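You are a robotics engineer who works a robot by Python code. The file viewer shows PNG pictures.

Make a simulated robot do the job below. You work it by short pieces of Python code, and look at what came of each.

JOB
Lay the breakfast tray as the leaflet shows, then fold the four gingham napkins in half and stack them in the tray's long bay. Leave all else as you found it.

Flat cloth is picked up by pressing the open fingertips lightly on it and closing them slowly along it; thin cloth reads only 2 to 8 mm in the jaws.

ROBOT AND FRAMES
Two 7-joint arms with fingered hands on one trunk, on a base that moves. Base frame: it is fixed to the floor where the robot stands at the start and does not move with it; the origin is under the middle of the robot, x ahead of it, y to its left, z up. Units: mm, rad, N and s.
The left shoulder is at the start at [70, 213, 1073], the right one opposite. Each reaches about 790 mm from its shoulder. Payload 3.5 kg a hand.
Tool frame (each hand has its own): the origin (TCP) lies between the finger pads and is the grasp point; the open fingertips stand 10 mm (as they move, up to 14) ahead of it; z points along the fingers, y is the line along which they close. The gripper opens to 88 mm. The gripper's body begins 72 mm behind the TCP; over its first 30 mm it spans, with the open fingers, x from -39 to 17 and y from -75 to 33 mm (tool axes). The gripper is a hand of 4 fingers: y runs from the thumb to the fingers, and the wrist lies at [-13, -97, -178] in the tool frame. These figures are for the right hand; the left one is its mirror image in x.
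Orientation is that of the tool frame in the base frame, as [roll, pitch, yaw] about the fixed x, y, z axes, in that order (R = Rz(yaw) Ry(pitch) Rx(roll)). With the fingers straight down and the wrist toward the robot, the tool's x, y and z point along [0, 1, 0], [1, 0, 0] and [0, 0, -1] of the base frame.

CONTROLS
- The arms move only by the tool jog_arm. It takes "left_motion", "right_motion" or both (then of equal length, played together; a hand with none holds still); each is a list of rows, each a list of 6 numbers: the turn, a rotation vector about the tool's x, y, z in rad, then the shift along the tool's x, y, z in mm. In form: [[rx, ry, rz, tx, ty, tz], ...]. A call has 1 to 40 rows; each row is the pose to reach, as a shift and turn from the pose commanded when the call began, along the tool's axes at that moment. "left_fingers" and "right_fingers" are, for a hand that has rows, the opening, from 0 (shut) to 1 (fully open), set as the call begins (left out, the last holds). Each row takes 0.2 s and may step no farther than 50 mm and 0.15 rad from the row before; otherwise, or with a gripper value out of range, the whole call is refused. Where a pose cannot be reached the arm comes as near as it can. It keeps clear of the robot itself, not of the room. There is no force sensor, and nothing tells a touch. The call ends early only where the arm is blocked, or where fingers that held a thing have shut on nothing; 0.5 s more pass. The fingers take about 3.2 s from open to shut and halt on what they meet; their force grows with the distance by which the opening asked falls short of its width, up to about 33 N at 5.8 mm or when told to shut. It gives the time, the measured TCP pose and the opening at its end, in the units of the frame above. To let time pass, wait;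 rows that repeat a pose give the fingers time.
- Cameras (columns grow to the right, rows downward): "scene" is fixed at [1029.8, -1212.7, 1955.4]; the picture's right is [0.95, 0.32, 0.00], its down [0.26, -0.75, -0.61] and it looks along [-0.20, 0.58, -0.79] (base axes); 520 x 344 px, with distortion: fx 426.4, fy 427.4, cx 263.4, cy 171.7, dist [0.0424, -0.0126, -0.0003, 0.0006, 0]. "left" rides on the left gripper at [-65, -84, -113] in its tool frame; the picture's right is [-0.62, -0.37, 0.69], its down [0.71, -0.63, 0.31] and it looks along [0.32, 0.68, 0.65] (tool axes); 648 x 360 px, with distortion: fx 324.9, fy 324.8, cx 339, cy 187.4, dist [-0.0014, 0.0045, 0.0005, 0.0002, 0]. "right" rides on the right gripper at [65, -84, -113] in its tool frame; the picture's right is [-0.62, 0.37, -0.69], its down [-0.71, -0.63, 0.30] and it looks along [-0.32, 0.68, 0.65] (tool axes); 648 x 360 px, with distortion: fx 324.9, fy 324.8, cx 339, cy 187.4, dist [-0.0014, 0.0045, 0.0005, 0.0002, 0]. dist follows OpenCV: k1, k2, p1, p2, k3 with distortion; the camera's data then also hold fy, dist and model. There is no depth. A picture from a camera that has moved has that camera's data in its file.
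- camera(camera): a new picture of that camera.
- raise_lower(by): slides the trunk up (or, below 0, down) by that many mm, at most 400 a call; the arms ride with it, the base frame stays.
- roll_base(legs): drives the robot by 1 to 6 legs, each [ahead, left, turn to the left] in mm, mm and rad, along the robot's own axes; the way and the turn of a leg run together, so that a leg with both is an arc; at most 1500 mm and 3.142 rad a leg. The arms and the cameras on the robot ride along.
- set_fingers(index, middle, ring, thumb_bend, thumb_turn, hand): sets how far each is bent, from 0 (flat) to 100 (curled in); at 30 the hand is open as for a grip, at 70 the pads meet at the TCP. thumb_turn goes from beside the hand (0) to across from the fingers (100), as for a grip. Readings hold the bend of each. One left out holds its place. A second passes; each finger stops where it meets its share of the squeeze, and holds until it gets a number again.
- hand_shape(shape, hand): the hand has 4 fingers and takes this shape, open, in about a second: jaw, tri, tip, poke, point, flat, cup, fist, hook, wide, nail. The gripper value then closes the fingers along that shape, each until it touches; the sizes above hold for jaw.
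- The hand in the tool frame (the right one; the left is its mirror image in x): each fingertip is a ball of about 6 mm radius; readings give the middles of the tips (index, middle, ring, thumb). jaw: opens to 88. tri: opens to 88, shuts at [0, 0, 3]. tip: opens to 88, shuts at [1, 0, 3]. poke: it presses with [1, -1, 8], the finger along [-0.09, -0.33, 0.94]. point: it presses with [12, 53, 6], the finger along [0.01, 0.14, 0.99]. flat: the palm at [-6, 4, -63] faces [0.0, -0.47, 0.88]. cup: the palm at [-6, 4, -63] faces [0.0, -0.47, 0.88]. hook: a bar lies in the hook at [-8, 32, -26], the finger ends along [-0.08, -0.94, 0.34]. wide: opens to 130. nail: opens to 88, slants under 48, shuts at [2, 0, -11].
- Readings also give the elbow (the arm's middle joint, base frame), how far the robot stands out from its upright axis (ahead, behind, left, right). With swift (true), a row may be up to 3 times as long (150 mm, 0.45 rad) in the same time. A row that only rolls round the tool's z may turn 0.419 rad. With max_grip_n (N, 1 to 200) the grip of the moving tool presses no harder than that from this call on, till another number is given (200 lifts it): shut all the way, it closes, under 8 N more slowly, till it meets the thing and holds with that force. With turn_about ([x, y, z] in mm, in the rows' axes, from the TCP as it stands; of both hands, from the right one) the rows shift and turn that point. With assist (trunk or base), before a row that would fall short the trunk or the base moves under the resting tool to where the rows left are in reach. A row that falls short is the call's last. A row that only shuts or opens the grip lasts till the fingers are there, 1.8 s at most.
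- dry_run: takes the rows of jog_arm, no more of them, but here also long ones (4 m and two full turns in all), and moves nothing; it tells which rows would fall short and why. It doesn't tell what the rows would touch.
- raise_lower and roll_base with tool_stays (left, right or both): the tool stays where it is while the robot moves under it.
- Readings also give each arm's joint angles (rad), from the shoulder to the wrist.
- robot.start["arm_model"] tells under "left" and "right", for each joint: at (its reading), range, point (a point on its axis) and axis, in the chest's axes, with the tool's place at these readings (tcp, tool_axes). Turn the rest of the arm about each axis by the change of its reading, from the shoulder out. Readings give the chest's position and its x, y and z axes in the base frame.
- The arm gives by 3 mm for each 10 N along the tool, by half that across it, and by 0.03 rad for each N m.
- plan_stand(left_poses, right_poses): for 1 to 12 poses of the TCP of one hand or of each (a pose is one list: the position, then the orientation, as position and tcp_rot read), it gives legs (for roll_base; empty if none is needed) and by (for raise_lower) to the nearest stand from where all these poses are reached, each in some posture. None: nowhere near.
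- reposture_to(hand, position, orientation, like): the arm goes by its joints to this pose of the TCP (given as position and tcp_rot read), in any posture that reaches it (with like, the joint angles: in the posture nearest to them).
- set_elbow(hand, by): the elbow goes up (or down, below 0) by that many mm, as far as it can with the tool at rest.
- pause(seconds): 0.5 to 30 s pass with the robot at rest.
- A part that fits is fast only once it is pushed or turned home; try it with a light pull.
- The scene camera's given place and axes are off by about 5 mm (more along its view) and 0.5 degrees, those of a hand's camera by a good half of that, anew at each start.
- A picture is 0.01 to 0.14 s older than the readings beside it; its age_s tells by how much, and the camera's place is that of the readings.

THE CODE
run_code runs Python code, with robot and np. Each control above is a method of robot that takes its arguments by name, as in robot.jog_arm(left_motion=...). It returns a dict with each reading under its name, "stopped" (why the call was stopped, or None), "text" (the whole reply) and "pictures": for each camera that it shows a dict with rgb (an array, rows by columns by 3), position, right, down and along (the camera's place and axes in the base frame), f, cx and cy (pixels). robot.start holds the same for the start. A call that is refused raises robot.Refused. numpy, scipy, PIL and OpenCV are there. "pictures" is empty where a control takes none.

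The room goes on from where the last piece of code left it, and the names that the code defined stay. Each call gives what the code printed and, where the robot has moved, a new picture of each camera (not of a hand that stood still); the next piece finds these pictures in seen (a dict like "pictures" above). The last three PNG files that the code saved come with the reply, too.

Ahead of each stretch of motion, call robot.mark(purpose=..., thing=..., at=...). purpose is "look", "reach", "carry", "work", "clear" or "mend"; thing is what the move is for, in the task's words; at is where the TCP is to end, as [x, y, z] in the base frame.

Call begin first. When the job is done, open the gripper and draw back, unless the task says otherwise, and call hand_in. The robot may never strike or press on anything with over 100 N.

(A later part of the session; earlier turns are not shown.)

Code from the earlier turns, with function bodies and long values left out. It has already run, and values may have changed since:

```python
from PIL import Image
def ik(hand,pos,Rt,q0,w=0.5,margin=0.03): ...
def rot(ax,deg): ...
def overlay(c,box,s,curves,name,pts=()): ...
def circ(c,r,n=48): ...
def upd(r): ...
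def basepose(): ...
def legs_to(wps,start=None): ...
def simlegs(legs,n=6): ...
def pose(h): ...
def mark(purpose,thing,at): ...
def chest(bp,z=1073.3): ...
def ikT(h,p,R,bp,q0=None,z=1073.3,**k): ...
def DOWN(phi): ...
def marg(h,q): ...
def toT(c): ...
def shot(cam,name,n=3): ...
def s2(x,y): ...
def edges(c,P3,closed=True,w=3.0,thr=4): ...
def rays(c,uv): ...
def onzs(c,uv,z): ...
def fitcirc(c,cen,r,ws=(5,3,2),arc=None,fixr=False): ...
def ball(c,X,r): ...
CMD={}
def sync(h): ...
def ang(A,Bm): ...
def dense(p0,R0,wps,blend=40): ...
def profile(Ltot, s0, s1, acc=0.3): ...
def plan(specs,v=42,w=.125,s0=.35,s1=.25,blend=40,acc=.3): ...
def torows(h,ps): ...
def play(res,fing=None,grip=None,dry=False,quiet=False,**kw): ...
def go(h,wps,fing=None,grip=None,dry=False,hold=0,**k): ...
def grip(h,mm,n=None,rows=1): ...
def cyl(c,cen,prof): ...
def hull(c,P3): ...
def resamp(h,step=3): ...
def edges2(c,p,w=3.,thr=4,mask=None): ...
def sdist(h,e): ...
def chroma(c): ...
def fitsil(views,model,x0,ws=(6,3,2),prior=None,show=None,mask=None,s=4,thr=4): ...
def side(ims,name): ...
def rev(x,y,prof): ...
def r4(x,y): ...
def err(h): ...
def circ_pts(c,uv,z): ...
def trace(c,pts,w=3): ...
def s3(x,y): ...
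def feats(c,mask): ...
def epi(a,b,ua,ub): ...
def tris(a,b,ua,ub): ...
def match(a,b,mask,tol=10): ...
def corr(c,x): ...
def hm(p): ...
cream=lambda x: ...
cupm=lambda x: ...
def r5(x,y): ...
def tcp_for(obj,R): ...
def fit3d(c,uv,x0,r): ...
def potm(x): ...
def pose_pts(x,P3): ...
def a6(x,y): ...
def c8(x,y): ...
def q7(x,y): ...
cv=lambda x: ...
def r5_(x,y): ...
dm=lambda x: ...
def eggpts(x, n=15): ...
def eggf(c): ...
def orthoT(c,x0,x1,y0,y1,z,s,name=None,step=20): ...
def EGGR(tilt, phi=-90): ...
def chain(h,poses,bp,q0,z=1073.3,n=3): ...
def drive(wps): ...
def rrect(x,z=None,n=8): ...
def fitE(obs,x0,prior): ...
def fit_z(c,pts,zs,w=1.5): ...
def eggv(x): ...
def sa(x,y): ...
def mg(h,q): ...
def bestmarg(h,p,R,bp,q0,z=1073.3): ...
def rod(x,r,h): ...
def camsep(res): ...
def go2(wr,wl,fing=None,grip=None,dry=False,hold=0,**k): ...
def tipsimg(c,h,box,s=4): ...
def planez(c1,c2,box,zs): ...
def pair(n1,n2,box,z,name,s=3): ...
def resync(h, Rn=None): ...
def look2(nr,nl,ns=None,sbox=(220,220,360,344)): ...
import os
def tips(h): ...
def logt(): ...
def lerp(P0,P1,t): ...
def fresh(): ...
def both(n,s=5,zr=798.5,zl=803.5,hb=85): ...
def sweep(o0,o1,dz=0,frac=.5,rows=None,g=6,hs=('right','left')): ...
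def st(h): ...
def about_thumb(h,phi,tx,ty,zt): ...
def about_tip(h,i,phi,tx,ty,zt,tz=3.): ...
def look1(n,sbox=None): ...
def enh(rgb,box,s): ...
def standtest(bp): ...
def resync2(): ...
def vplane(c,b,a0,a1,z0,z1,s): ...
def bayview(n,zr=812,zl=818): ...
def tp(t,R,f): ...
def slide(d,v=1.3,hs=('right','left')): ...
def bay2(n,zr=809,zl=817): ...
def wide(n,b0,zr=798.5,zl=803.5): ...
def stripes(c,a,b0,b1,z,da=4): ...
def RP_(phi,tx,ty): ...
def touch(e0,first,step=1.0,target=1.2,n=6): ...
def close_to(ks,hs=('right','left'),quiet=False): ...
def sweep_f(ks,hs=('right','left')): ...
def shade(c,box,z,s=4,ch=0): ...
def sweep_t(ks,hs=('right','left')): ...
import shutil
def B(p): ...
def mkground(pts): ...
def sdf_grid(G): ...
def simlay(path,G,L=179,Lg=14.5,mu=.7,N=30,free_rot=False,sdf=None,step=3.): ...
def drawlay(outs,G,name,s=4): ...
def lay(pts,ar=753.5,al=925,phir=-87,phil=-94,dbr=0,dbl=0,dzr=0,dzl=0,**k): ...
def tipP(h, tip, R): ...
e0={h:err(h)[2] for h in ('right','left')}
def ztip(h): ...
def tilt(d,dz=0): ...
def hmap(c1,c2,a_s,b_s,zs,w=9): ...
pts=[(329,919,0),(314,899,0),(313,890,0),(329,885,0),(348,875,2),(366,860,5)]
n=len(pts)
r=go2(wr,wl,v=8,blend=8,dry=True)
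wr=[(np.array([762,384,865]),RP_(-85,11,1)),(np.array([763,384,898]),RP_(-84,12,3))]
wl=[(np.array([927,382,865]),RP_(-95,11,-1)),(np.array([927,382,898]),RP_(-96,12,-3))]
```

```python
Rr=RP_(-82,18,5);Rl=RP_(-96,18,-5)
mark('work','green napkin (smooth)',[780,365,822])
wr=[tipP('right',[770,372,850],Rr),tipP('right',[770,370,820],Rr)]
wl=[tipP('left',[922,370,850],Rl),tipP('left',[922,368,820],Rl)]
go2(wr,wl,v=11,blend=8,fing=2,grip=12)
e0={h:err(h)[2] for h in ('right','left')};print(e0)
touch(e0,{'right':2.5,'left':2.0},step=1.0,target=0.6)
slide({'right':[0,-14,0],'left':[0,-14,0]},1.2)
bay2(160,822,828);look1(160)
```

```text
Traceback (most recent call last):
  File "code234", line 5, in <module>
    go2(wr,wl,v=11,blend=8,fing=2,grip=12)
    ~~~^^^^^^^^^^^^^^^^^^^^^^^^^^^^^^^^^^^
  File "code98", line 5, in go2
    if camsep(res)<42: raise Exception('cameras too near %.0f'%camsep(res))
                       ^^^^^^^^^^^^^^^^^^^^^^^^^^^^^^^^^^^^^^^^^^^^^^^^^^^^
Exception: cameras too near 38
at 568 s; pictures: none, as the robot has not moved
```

```python
wr=[tipP('right',[765,372,850],Rr),tipP('right',[765,370,820],Rr)]
wl=[tipP('left',[925,370,850],Rl),tipP('left',[925,368,820],Rl)]
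go2(wr,wl,v=11,blend=8,fing=2,grip=12)
e0={h:err(h)[2] for h in ('right','left')};print(e0)
touch(e0,{'right':2.5,'left':2.0},step=1.0,target=0.6)
slide({'right':[0,-14,0],'left':[0,-14,0]},1.2)
bay2(160,822,828);look1(160)
```

```text
right t=570.1 at [772.8 374.4 824.6] err [-0.2 -1.3 -0.8] rot err mrad [-1.1 -5.2  3.7] open 3.4
left t=570.1 at [916.  374.5 823.8] err [-0.8  1.  -1.6] rot err mrad [ 7.3 -0.6 -3.5] open 1.3
{'right': np.float64(-0.8424246772605102), 'left': np.float64(-1.6424246772605784)}
{'right': (822.0, -0.1), 'left': (823.0, 1.2)}
{'right': (821.8, 0.7), 'left': (823.1, 1.3)}
right t=574.5 at [772.7 360.4 822.3] err [-0.3 -1.3  0.4] rot err mrad [-1.3 -3.2  5.7] open 2.9
left t=574.5 at [916.2 361.3 822.8] err [-0.7  1.9 -0.6] rot err mrad [ 8.1 -2.6 -5.6] open 1.9
at 576 s; pictures: scene, right, left, b.png, a.png
```

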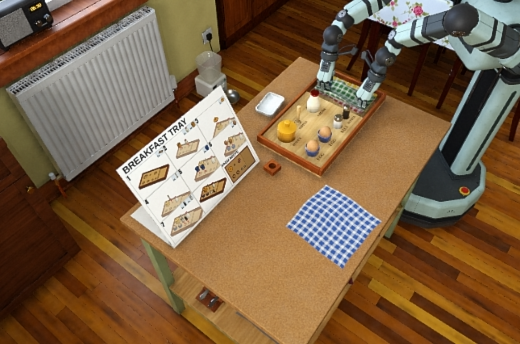

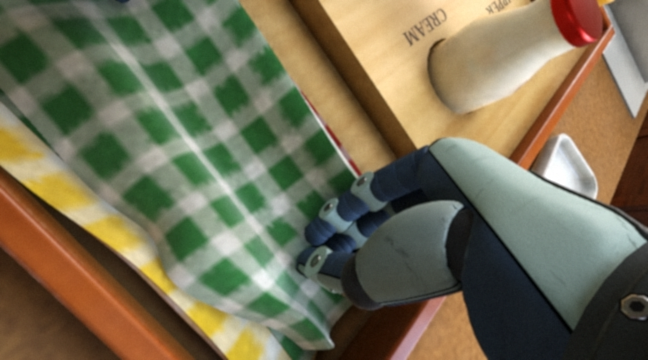

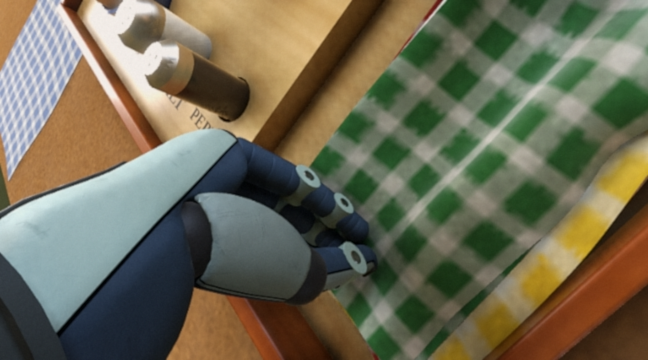

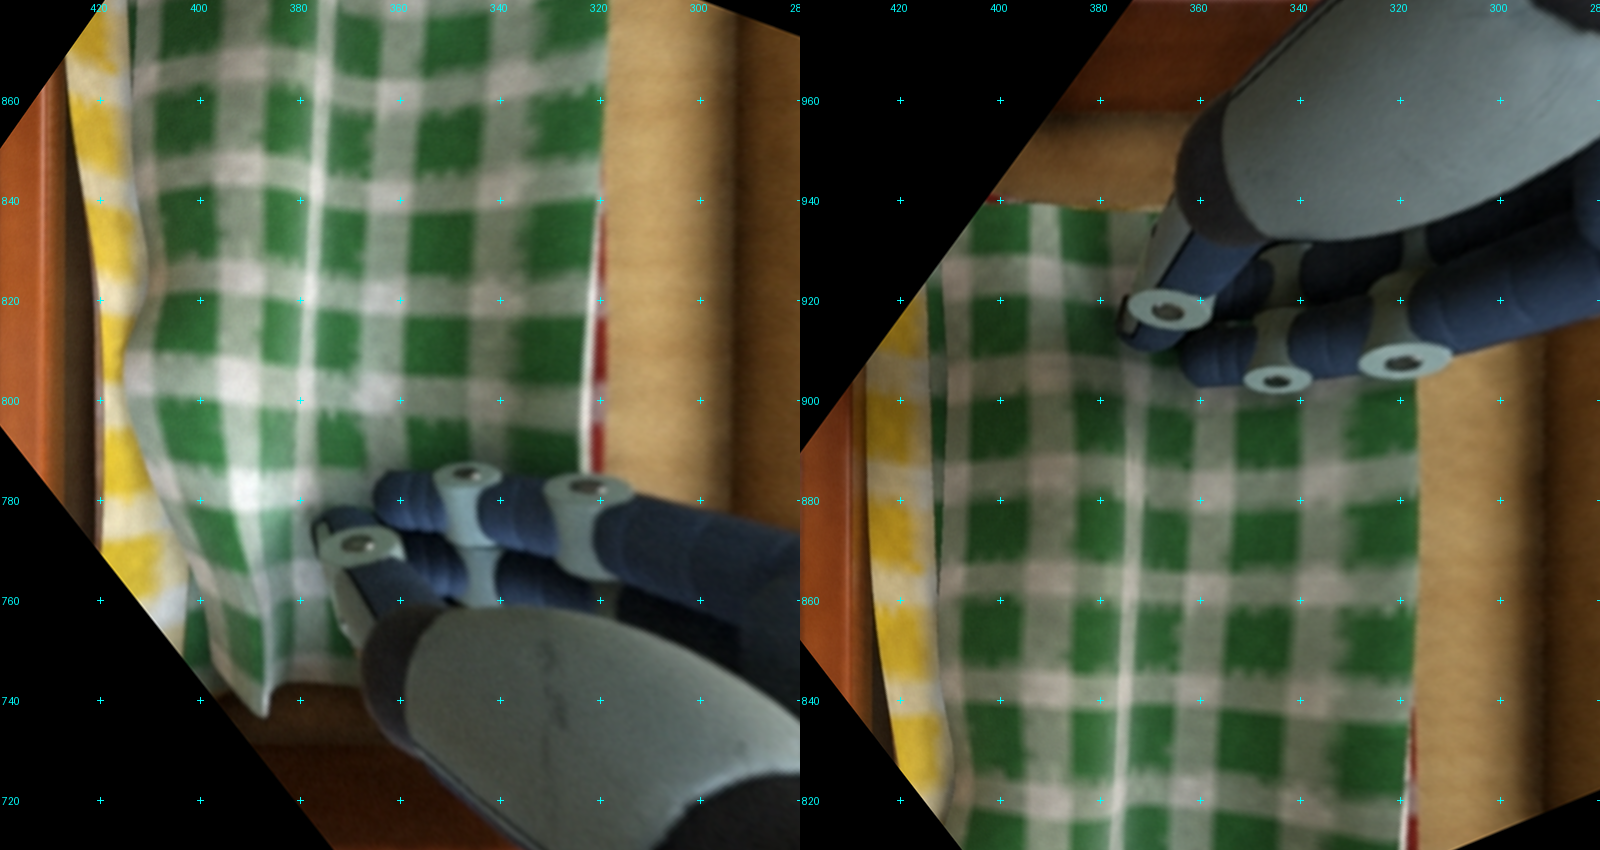

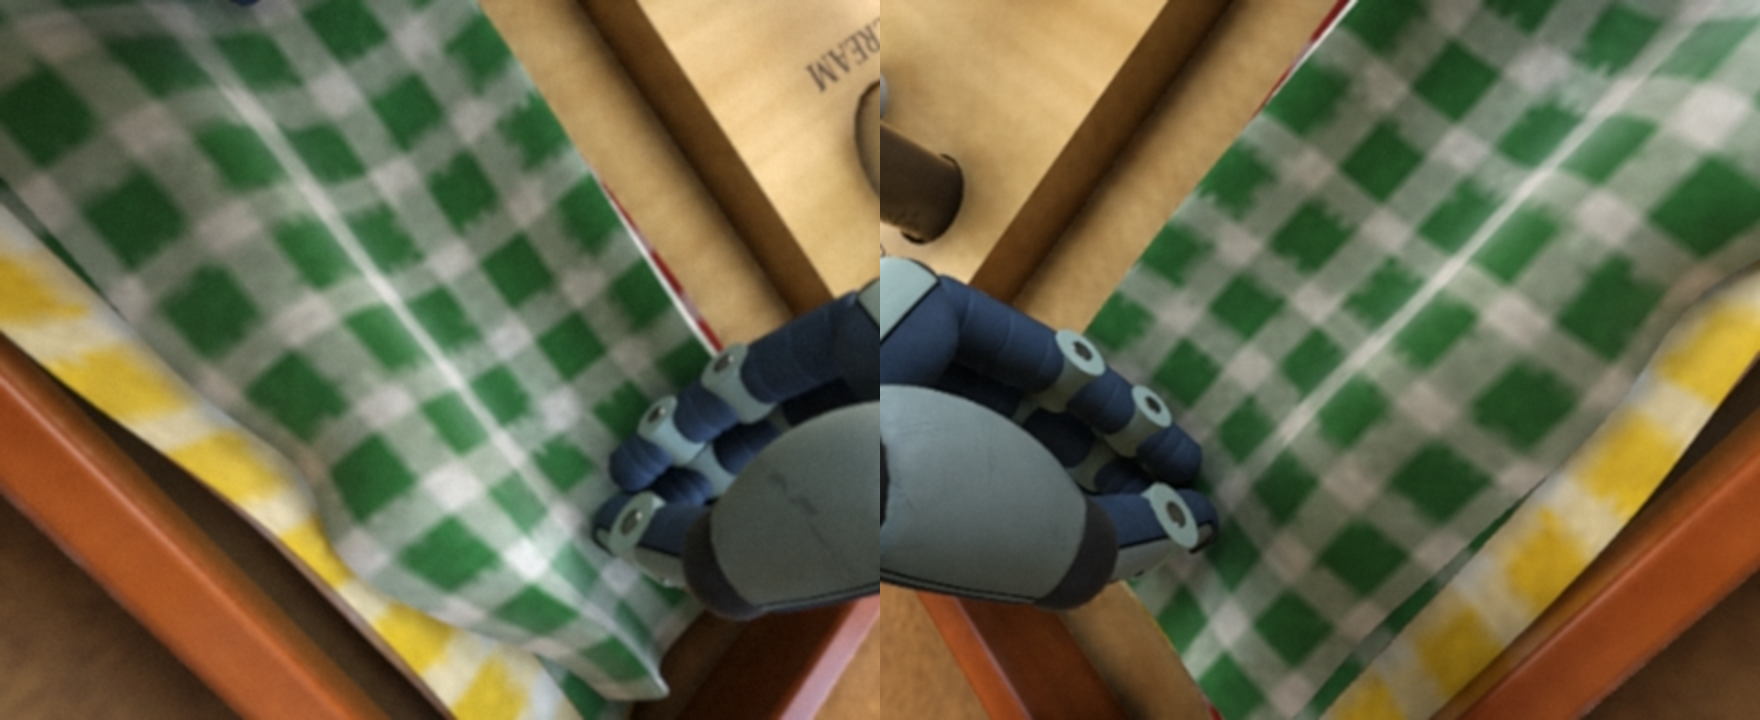

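```python
mark('work','green napkin (smooth)',[768,392,830])
def tipnow(h): return CMD[h][0]+CMD[h][1]@np.array([-9 if h=='right' else 9,6,3.])
tr,tl=tipnow('right'),tipnow('left');print(tr,tl)
wr=[tipP('right',tr+[0,0,25],Rr),tipP('right',[759,372,860],Rr),tipP('right',[758,387,854],Rr),tipP('right',[758,387,823],Rr)]
wl=[tipP('left',tl+[0,0,25],Rl),tipP('left',[921,372,860],Rl),tipP('left',[920,388,854],Rl),tipP('left',[920,388,824],Rl)]
go2(wr,wl,v=10,blend=8)
mark('clear','green napkin',[762,385,900])
wr=[tipP('right',[758,387,850],Rr),(np.array([762,388,900]),RP_(-84,10,3))]
wl=[tipP('left',[920,388,850],Rl),(np.array([924,386,900]),RP_(-96,10,-3))]
go2(wr,wl,v=14,blend=10)
bay2(161,822,828);look1(161,(290,50,400,130))
```

```text
[765.  356.  816.5] [925. 354. 818.]
right t=578.6 at [766.  391.8 826.6] err [ 0.1 -0.9 -1.8] rot err mrad [-1.1 -5.2  5.7] open 2.9
left t=578.6 at [911.2 394.  827.9] err [-0.6  0.6 -1.5] rot err mrad [ 7.3 -0.6 -3.5] open 1.9
right t=580.7 at [761.5 387.3 898.5] err [-0.5 -0.7 -1.5] rot err mrad [-1.1 -0.5  3.8] open 2.9
left t=580.7 at [922.8 387.1 898.3] err [-1.2  1.1 -1.7] rot err mrad [ 5.6 -2.1 -2.2] open 1.9
at 581 s; pictures: scene, right, left, b.png, a.png, d.png
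```

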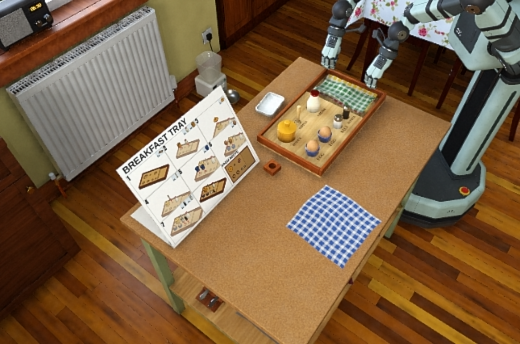

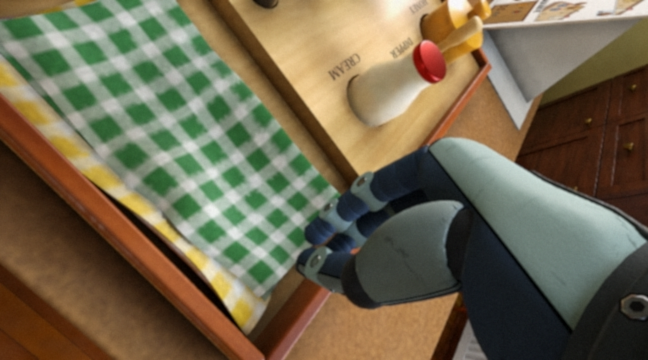

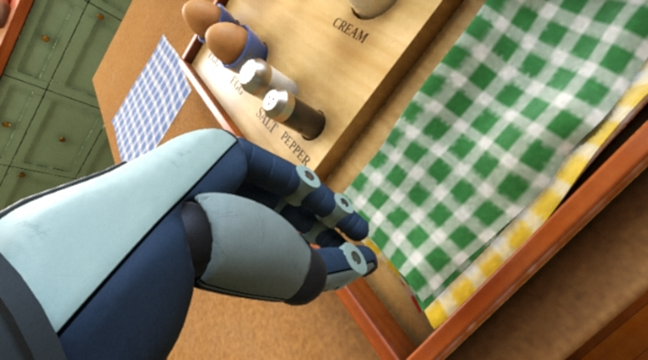

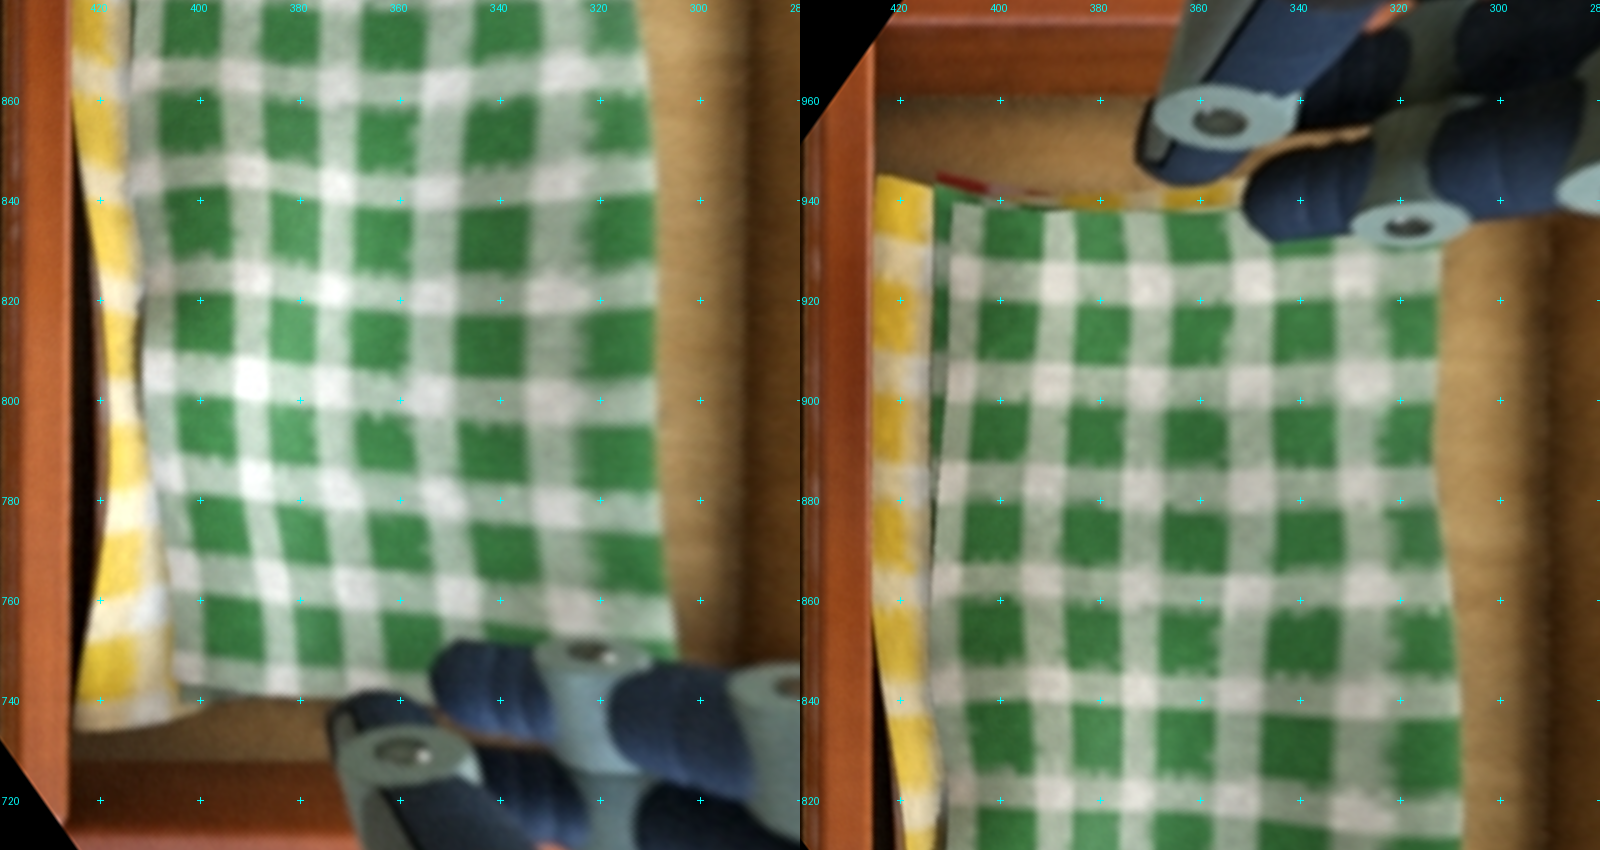

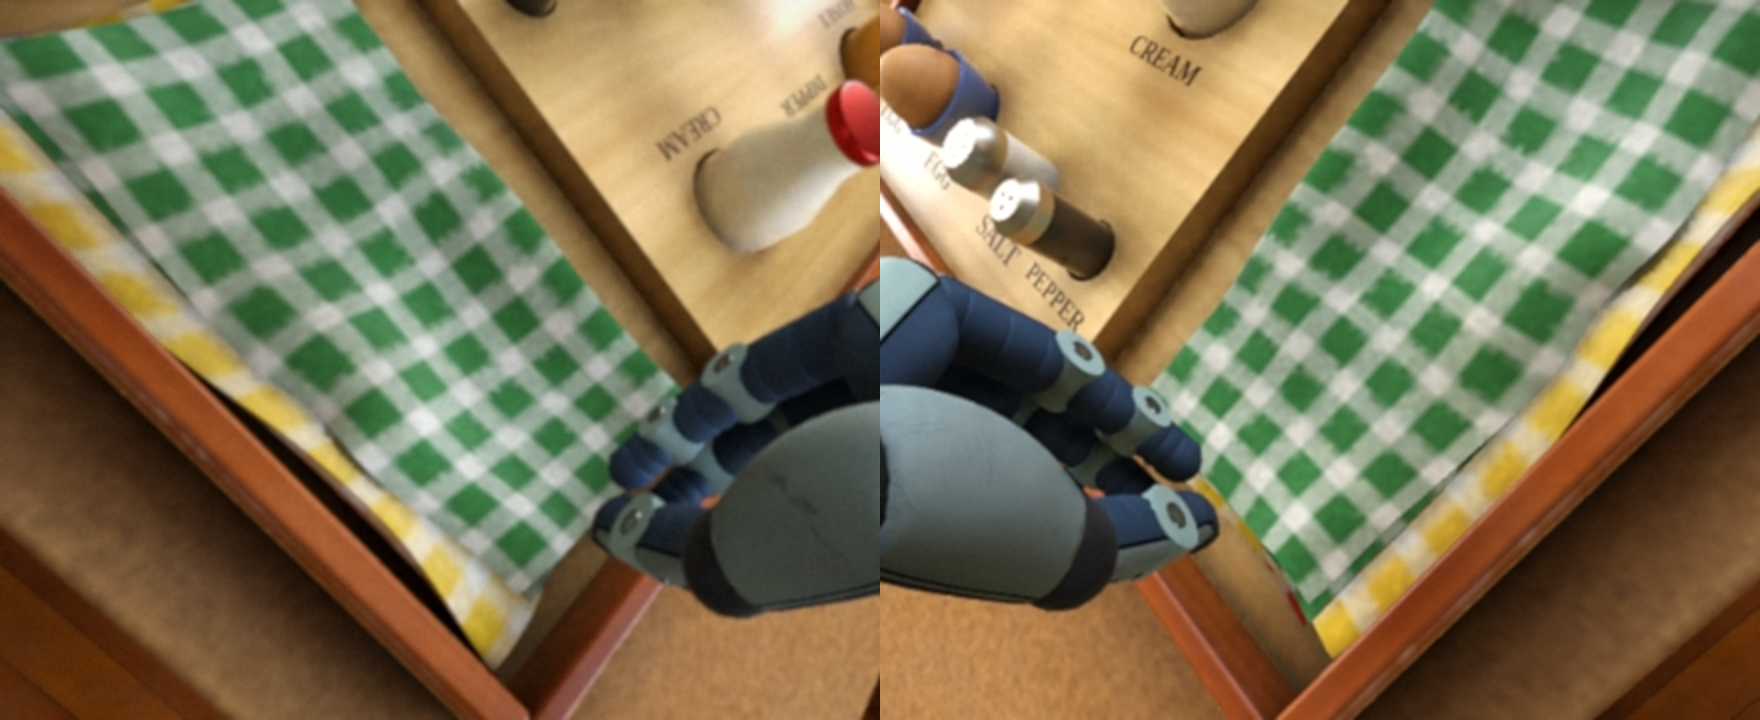

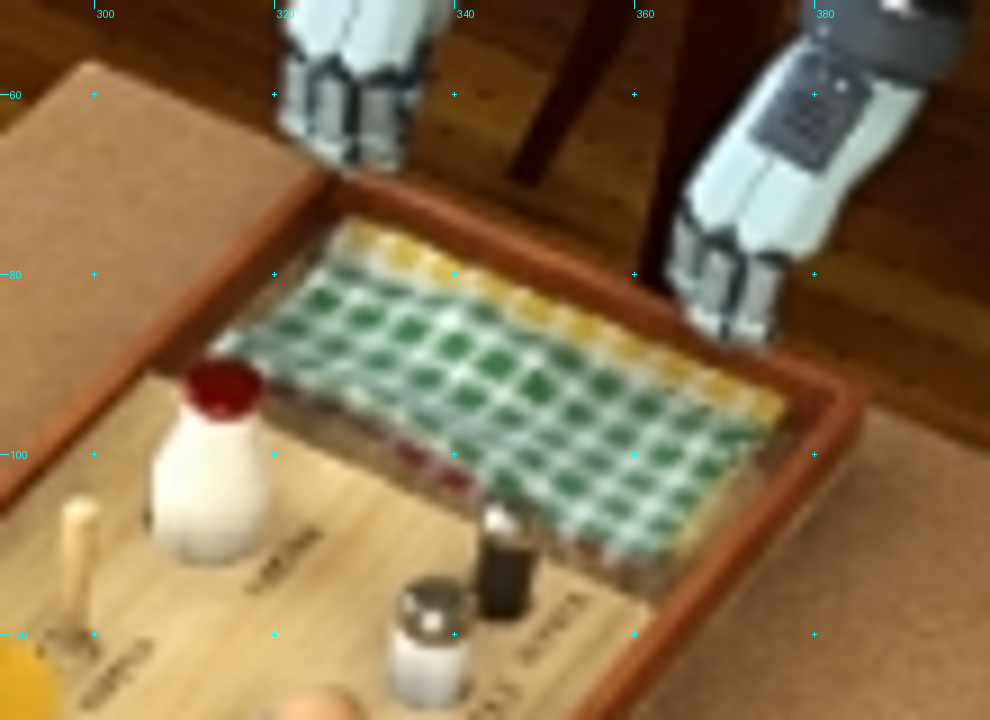

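```python
mark('reach','blue napkin',[1086,-60,900])
drive([(1400,747,-133.8),(1484,665,-133.8),(1533,520,-133.8),(1533,335,-133.8)]);resync2()
print(pose('right')[0],pose('left')[0])
cr=shot('right','R162',2);cl=shot('left','L162',2)
orthoT(cr,980,1130,-140,-20,798.5,5,'t1.png',20);orthoT(cl,1100,1250,-140,-20,803.5,5,'t2.png',20);side([Image.open('t1.png'),Image.open('t2.png')],'b.png');os.remove('t1.png');os.remove('t2.png')
```

```text
t 585.6 base [1536.7  332.5 -133.8] {'left': (array([-4.8,  0.8, -2.5]), np.float64(0.008)), 'right': (array([-4.5, -0.5, -2.8]), np.float64(0.004))}
[1089.2  -62.2  897.2] [1250.9  -62.5  897.5]
at 586 s; pictures: scene, right, left, b.png
```

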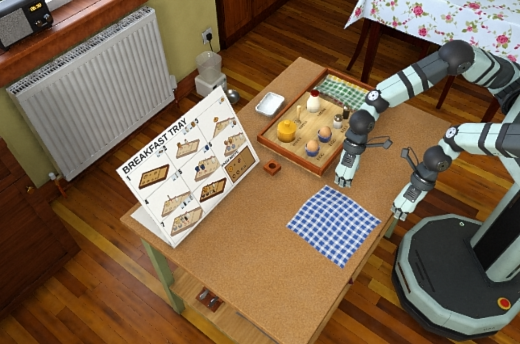

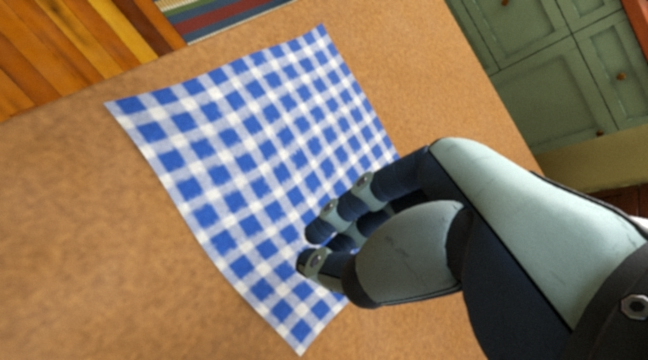

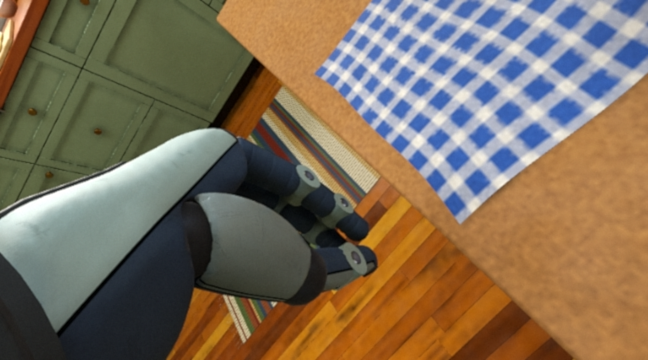

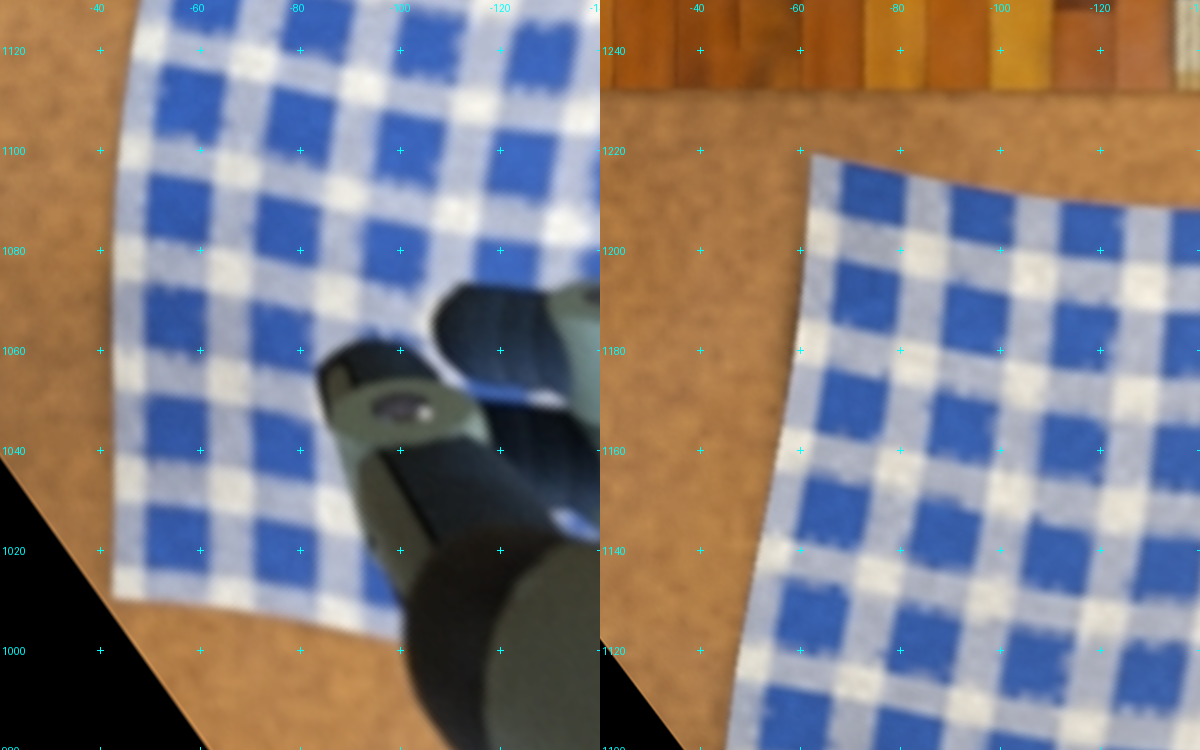

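```python
PH={'right':-88,'left':-99};TX={'right':-2.35,'left':-2.7};TY={'right':0.6,'left':-0.1}
RB=RP_(PH['right'],TX['right'],TY['right']);LB=RP_(PH['left'],TX['left'],TY['left'])
mark('reach','blue napkin',[1029,-79,811])
wr=[(np.array([1035,-77,850]),RB),(np.array([1029,-78.7,828]),RB)];wl=[(np.array([1195,-93,850]),LB),(np.array([1188,-96.8,828]),LB)]
r=go2(wr,wl,v=20,blend=15,dry=True)
assert 'every row is in reach' in r['text']
go2(wr,wl,v=20,blend=15)
for h in ('right','left'): upd(robot.set_fingers(index=66,middle=66,ring=63,thumb_bend=33,hand=h))
go2([(np.array([1029,-78.7,815]),RB)],[(np.array([1188,-96.8,815]),LB)],v=8)
e0={h:err(h)[2] for h in ('right','left')};print(e0);st('right');st('left')
touch(e0,{'right':2.6,'left':2.0},step=0.8,target=1.1)
st('right');st('left')
both(163)
```

```text
8 rows: every row is in reach
left fingertips at the last pose, as now bent (base frame): [[1095.0, -451.0, 824.0], [1108.0, -458.0, 824.0], [1121.0, -464.0, 827.0], [1107.0, -440.0, 823.0]]
right fingertips at the last pose, as now bent (base frame): [[961.0, -392.0, 825.0], [948.0, -388.0, 824.0], [934.0, -385.0, 827.0], [960.0, -377.0, 825.0]]
right t=587.8 at [1028.8  -78.1  827.4] err [-0.2  0.6 -0.6] rot err mrad [0.4 0.5 1.1] open 2.9
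left t=587.8 at [1186.8  -95.   827. ] err [-1.2  1.8 -1. ] rot err mrad [ 7.8 -5.  -0.4] open 1.9
right t=591.3 at [1029.   -78.   813.7] err [-0.   0.7 -1.3] rot err mrad [ 0.5 -1.5  1.1] open 43.2
left t=591.3 at [1186.5  -95.6  813.3] err [-1.5  1.2 -1.7] rot err mrad [ 9.8 -5.3  0.6] open 43.4
{'right': np.float64(-1.2999999999999545), 'left': np.float64(-1.7000000000000455)}
right bend [66.0, 66.0, 63.0, 36.0, 100.0] z 813.7 err [-0.   0.7 -1.3] rot [ 0.5 -1.5  1.1] tipsz [811.2 811.2 813.9 810.9] tips b [-89.  -89.  -92.5 -32.7]
left bend [66.0, 66.0, 63.0, 34.0, 100.0] z 813.3 err [-1.5  1.2 -1.7] rot [ 9.8 -5.3  0.6] tipsz [811.1 810.2 814.  809.8] tips b [-104.9 -107.  -113.   -50.8]
{'right': (811.8, 0.7), 'left': (811.2, -0.1)}
{'right': (810.9, 0.2), 'left': (811.4, 0.9)}
{'right': (811.0, 1.1), 'left': (810.9, 0.6)}
{'right': (811.0, 1.1), 'left': (810.8, 1.0)}
right bend [66.0, 66.0, 63.0, 36.0, 100.0] z 811.0 err [-0.1  1.  -0.2] rot [0.4 0.5 1.1] tipsz [808.5 808.5 811.2 808.2] tips b [-88.7 -88.7 -92.2 -32.4]
left bend [66.0, 66.0, 63.0, 34.0, 100.0] z 810.8 err [-1.6  1.7 -0.7] rot [ 9.  -4.2  1.6] tipsz [808.6 807.7 811.4 807.3] tips b [-104.4 -106.5 -112.5  -50.3]
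at 594 s; pictures: scene, right, left, a.png
```

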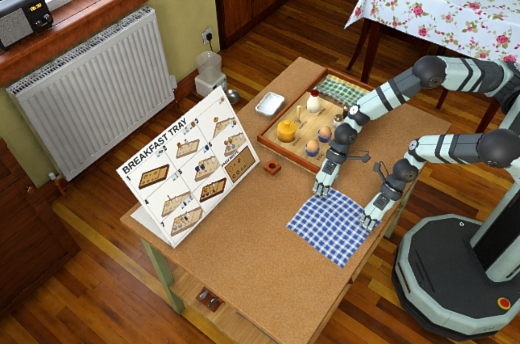

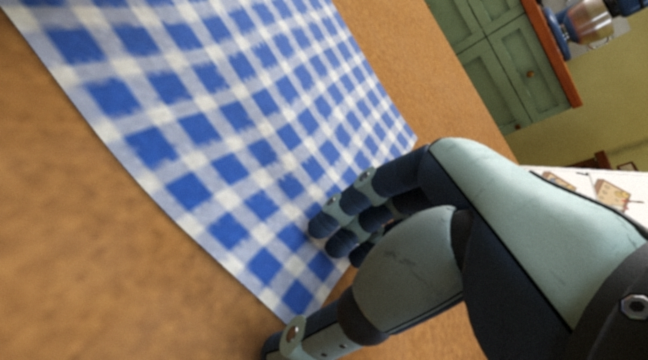

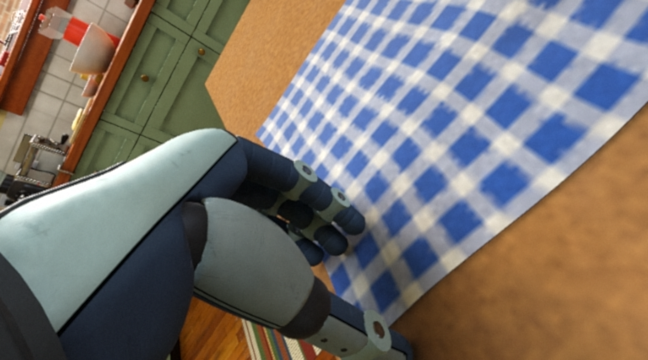

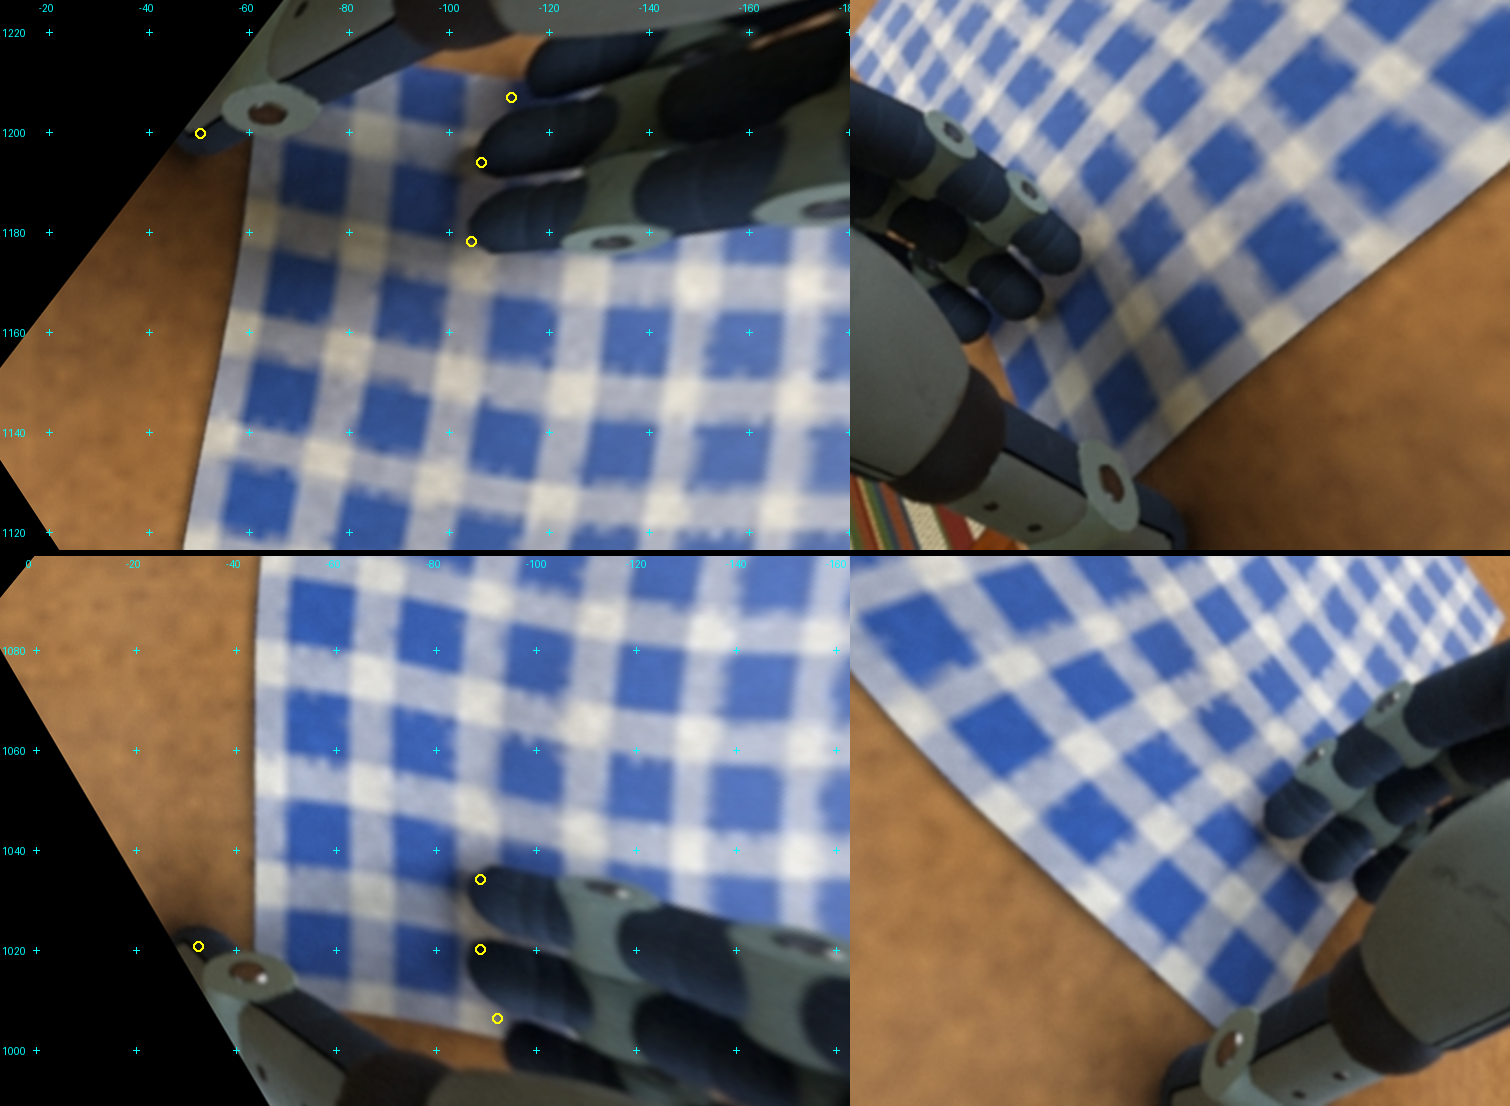

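```python
mark('work','blue napkin',[1029,-79,811])
sweep_t([37.5,40,42,44,46])
both(164)
```

```text
right bend [66.0, 66.0, 63.0, 36.0, 100.0] z 811.0 err [-0.1  1.  -0.2] rot [0.4 0.5 1.1] tipsz [808.5 808.5 811.2 807.5] tips b [-88.7 -88.7 -92.2 -34.7]
left bend [66.0, 66.0, 63.0, 39.0, 100.0] z 810.6 err [-1.3  1.7 -0.9] rot [ 9.  -4.2  0.6] tipsz [808.4 807.5 811.2 806.4] tips b [-104.4 -106.5 -112.5  -54. ]
right bend [66.0, 66.0, 63.0, 43.0, 100.0] z 811.0 err [-0.1  1.  -0.2] rot [0.4 0.5 1.1] tipsz [808.5 808.5 811.2 807.8] tips b [-88.7 -88.7 -92.2 -40. ]
left bend [66.0, 66.0, 63.0, 43.0, 100.0] z 810.7 err [-1.3  1.7 -0.8] rot [ 9.  -4.2  0.6] tipsz [808.5 807.6 811.3 807.6] tips b [-104.4 -106.5 -112.5  -57.6]
right bend [66.0, 66.0, 63.0, 45.0, 100.0] z 811.0 err [-0.1  1.  -0.2] rot [-0.6 -0.6  0.1] tipsz [808.5 808.5 811.2 806.6] tips b [-88.7 -88.7 -92.2 -40.9]
left bend [66.0, 66.0, 63.0, 44.0, 100.0] z 811.1 err [-0.6  2.6 -0.4] rot [13.6 -7.   0.6] tipsz [808.8 808.  811.7 807.4] tips b [-103.4 -105.5 -111.6  -60.2]
right bend [66.0, 66.0, 63.0, 48.0, 100.0] z 810.4 err [ 0.3  0.3 -0.8] rot [ 0.4 -0.5  0.1] tipsz [807.9 807.9 810.6 806.9] tips b [-89.4 -89.4 -92.9 -43.4]
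left bend [66.0, 67.0, 63.0, 46.0, 100.0] z 810.9 err [-1.7  2.3 -0.6] rot [12.8 -5.8 -0.4] tipsz [808.6 807.8 811.5 806.6] tips b [-103.7 -105.9 -112.   -58.8]
right bend [66.0, 66.0, 63.0, 49.0, 100.0] z 810.4 err [ 0.1  0.5 -0.8] rot [ 0.4 -0.5  0.1] tipsz [807.9 807.9 810.6 807. ] tips b [-89.2 -89.2 -92.7 -43.9]
left bend [66.0, 67.0, 63.0, 57.0, 100.0] z 810.7 err [-1.5  2.1 -0.8] rot [ 9.8 -5.3 -0.4] tipsz [808.5 807.6 811.4 807.1] tips b [-103.9 -106.  -112.1  -66. ]
at 604 s; pictures: scene, right, left, a.png
```

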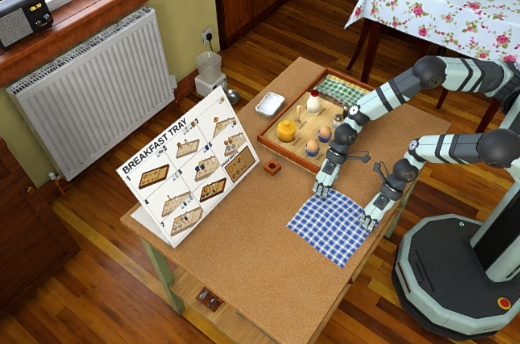

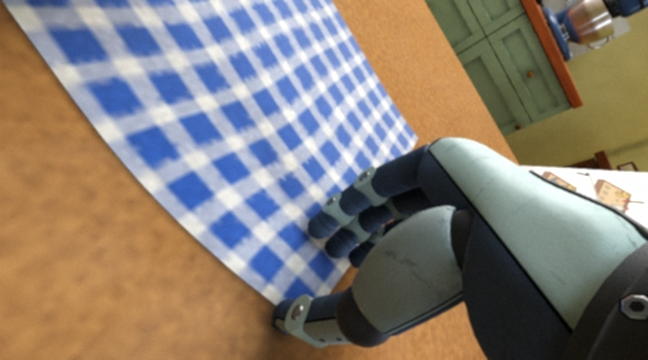

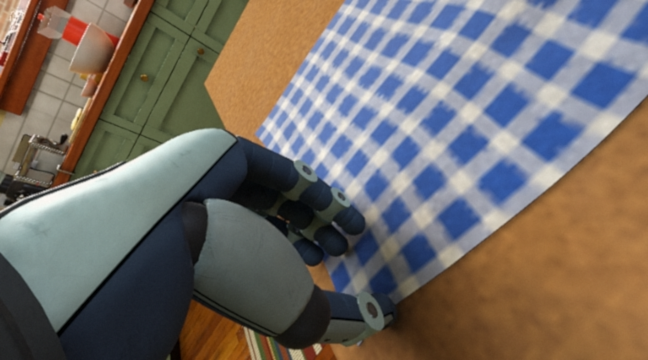

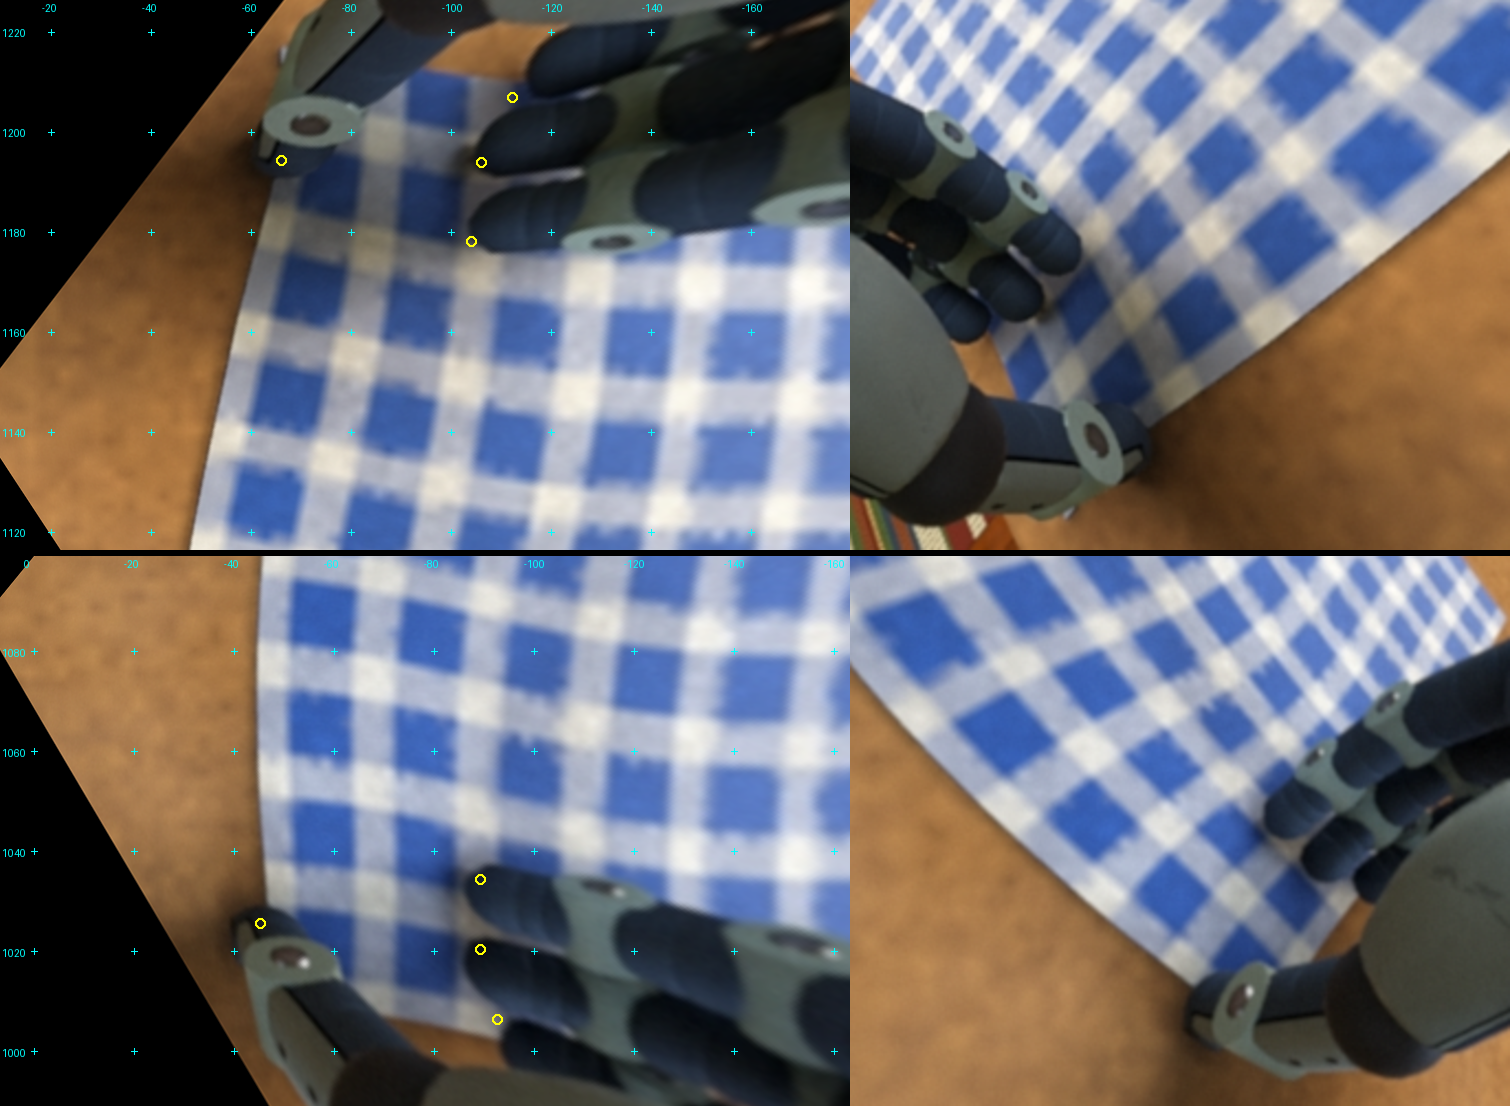

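```python
tilt({'right':0.15,'left':0.3})
sweep_t([48,50,52.5,55])
both(165)
```

```text
tx -2.20 right bend [66.0, 66.0, 63.0, 50.0, 100.0] z 810.4 err [ 0.2  0.4 -0.8] rot [-2.2  0.4  0.1] tipsz [807.9 807.9 810.6 806.8] tips b [-89.4 -89.4 -92.8 -45.5]
tx -2.40 left bend [66.0, 66.0, 63.0, 41.0, 100.0] z 810.7 err [-0.9  1.3 -0.9] rot [ 4.6 -4.5  1.6] tipsz [808.5 807.6 811.4 807.3] tips b [-104.8 -106.9 -112.9  -54.9]
right bend [66.0, 66.0, 63.0, 51.0, 100.0] z 810.6 err [ 0.4  0.5 -0.6] rot [-2.2  0.4  0.1] tipsz [808.1 808.1 810.8 806.6] tips b [-89.2 -89.2 -92.7 -46. ]
left bend [66.0, 66.0, 63.0, 46.0, 100.0] z 811.9 err [-1.4  2.5  0.3] rot [ 7.6 -5.  -0.4] tipsz [809.6 808.8 812.5 807.8] tips b [-103.6 -105.7 -111.8  -63.9]
right bend [66.0, 66.0, 63.0, 60.0, 100.0] z 810.7 err [ 0.4  0.7 -0.5] rot [-3.2  0.4  0.1] tipsz [808.2 808.3 810.9 807.3] tips b [-89.  -89.  -92.5 -51.5]
left bend [66.0, 66.0, 63.0, 53.0, 100.0] z 811.3 err [-1.   2.9 -0.3] rot [ 7.6 -5.  -0.4] tipsz [809.  808.2 811.9 807.4] tips b [-103.1 -105.2 -111.3  -65.4]
right bend [66.0, 66.0, 63.0, 59.0, 100.0] z 810.5 err [ 0.2  0.7 -0.7] rot [-3.2  0.4  0.1] tipsz [808.  808.1 810.7 807.4] tips b [-89.1 -89.  -92.5 -51.5]
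left bend [66.0, 66.0, 63.0, 55.0, 100.0] z 811.5 err [-1.5  0.7 -0.1] rot [ 4.6 -4.5  1.6] tipsz [809.3 808.4 812.2 807.4] tips b [-105.4 -107.5 -113.5  -68.8]
right bend [66.0, 66.0, 63.0, 59.0, 100.0] z 810.6 err [-0.   1.  -0.6] rot [-3.2 -0.6  0.1] tipsz [808.1 808.1 810.8 807.4] tips b [-88.7 -88.7 -92.2 -55.1]
left bend [66.0, 66.0, 63.0, 57.0, 100.0] z 811.4 err [-1.3  2.1 -0.2] rot [ 4.6 -4.5 -0.4] tipsz [809.2 808.3 812.1 807.8] tips b [-103.9 -106.1 -112.2  -73.1]
at 614 s; pictures: scene, right, left, a.png
```

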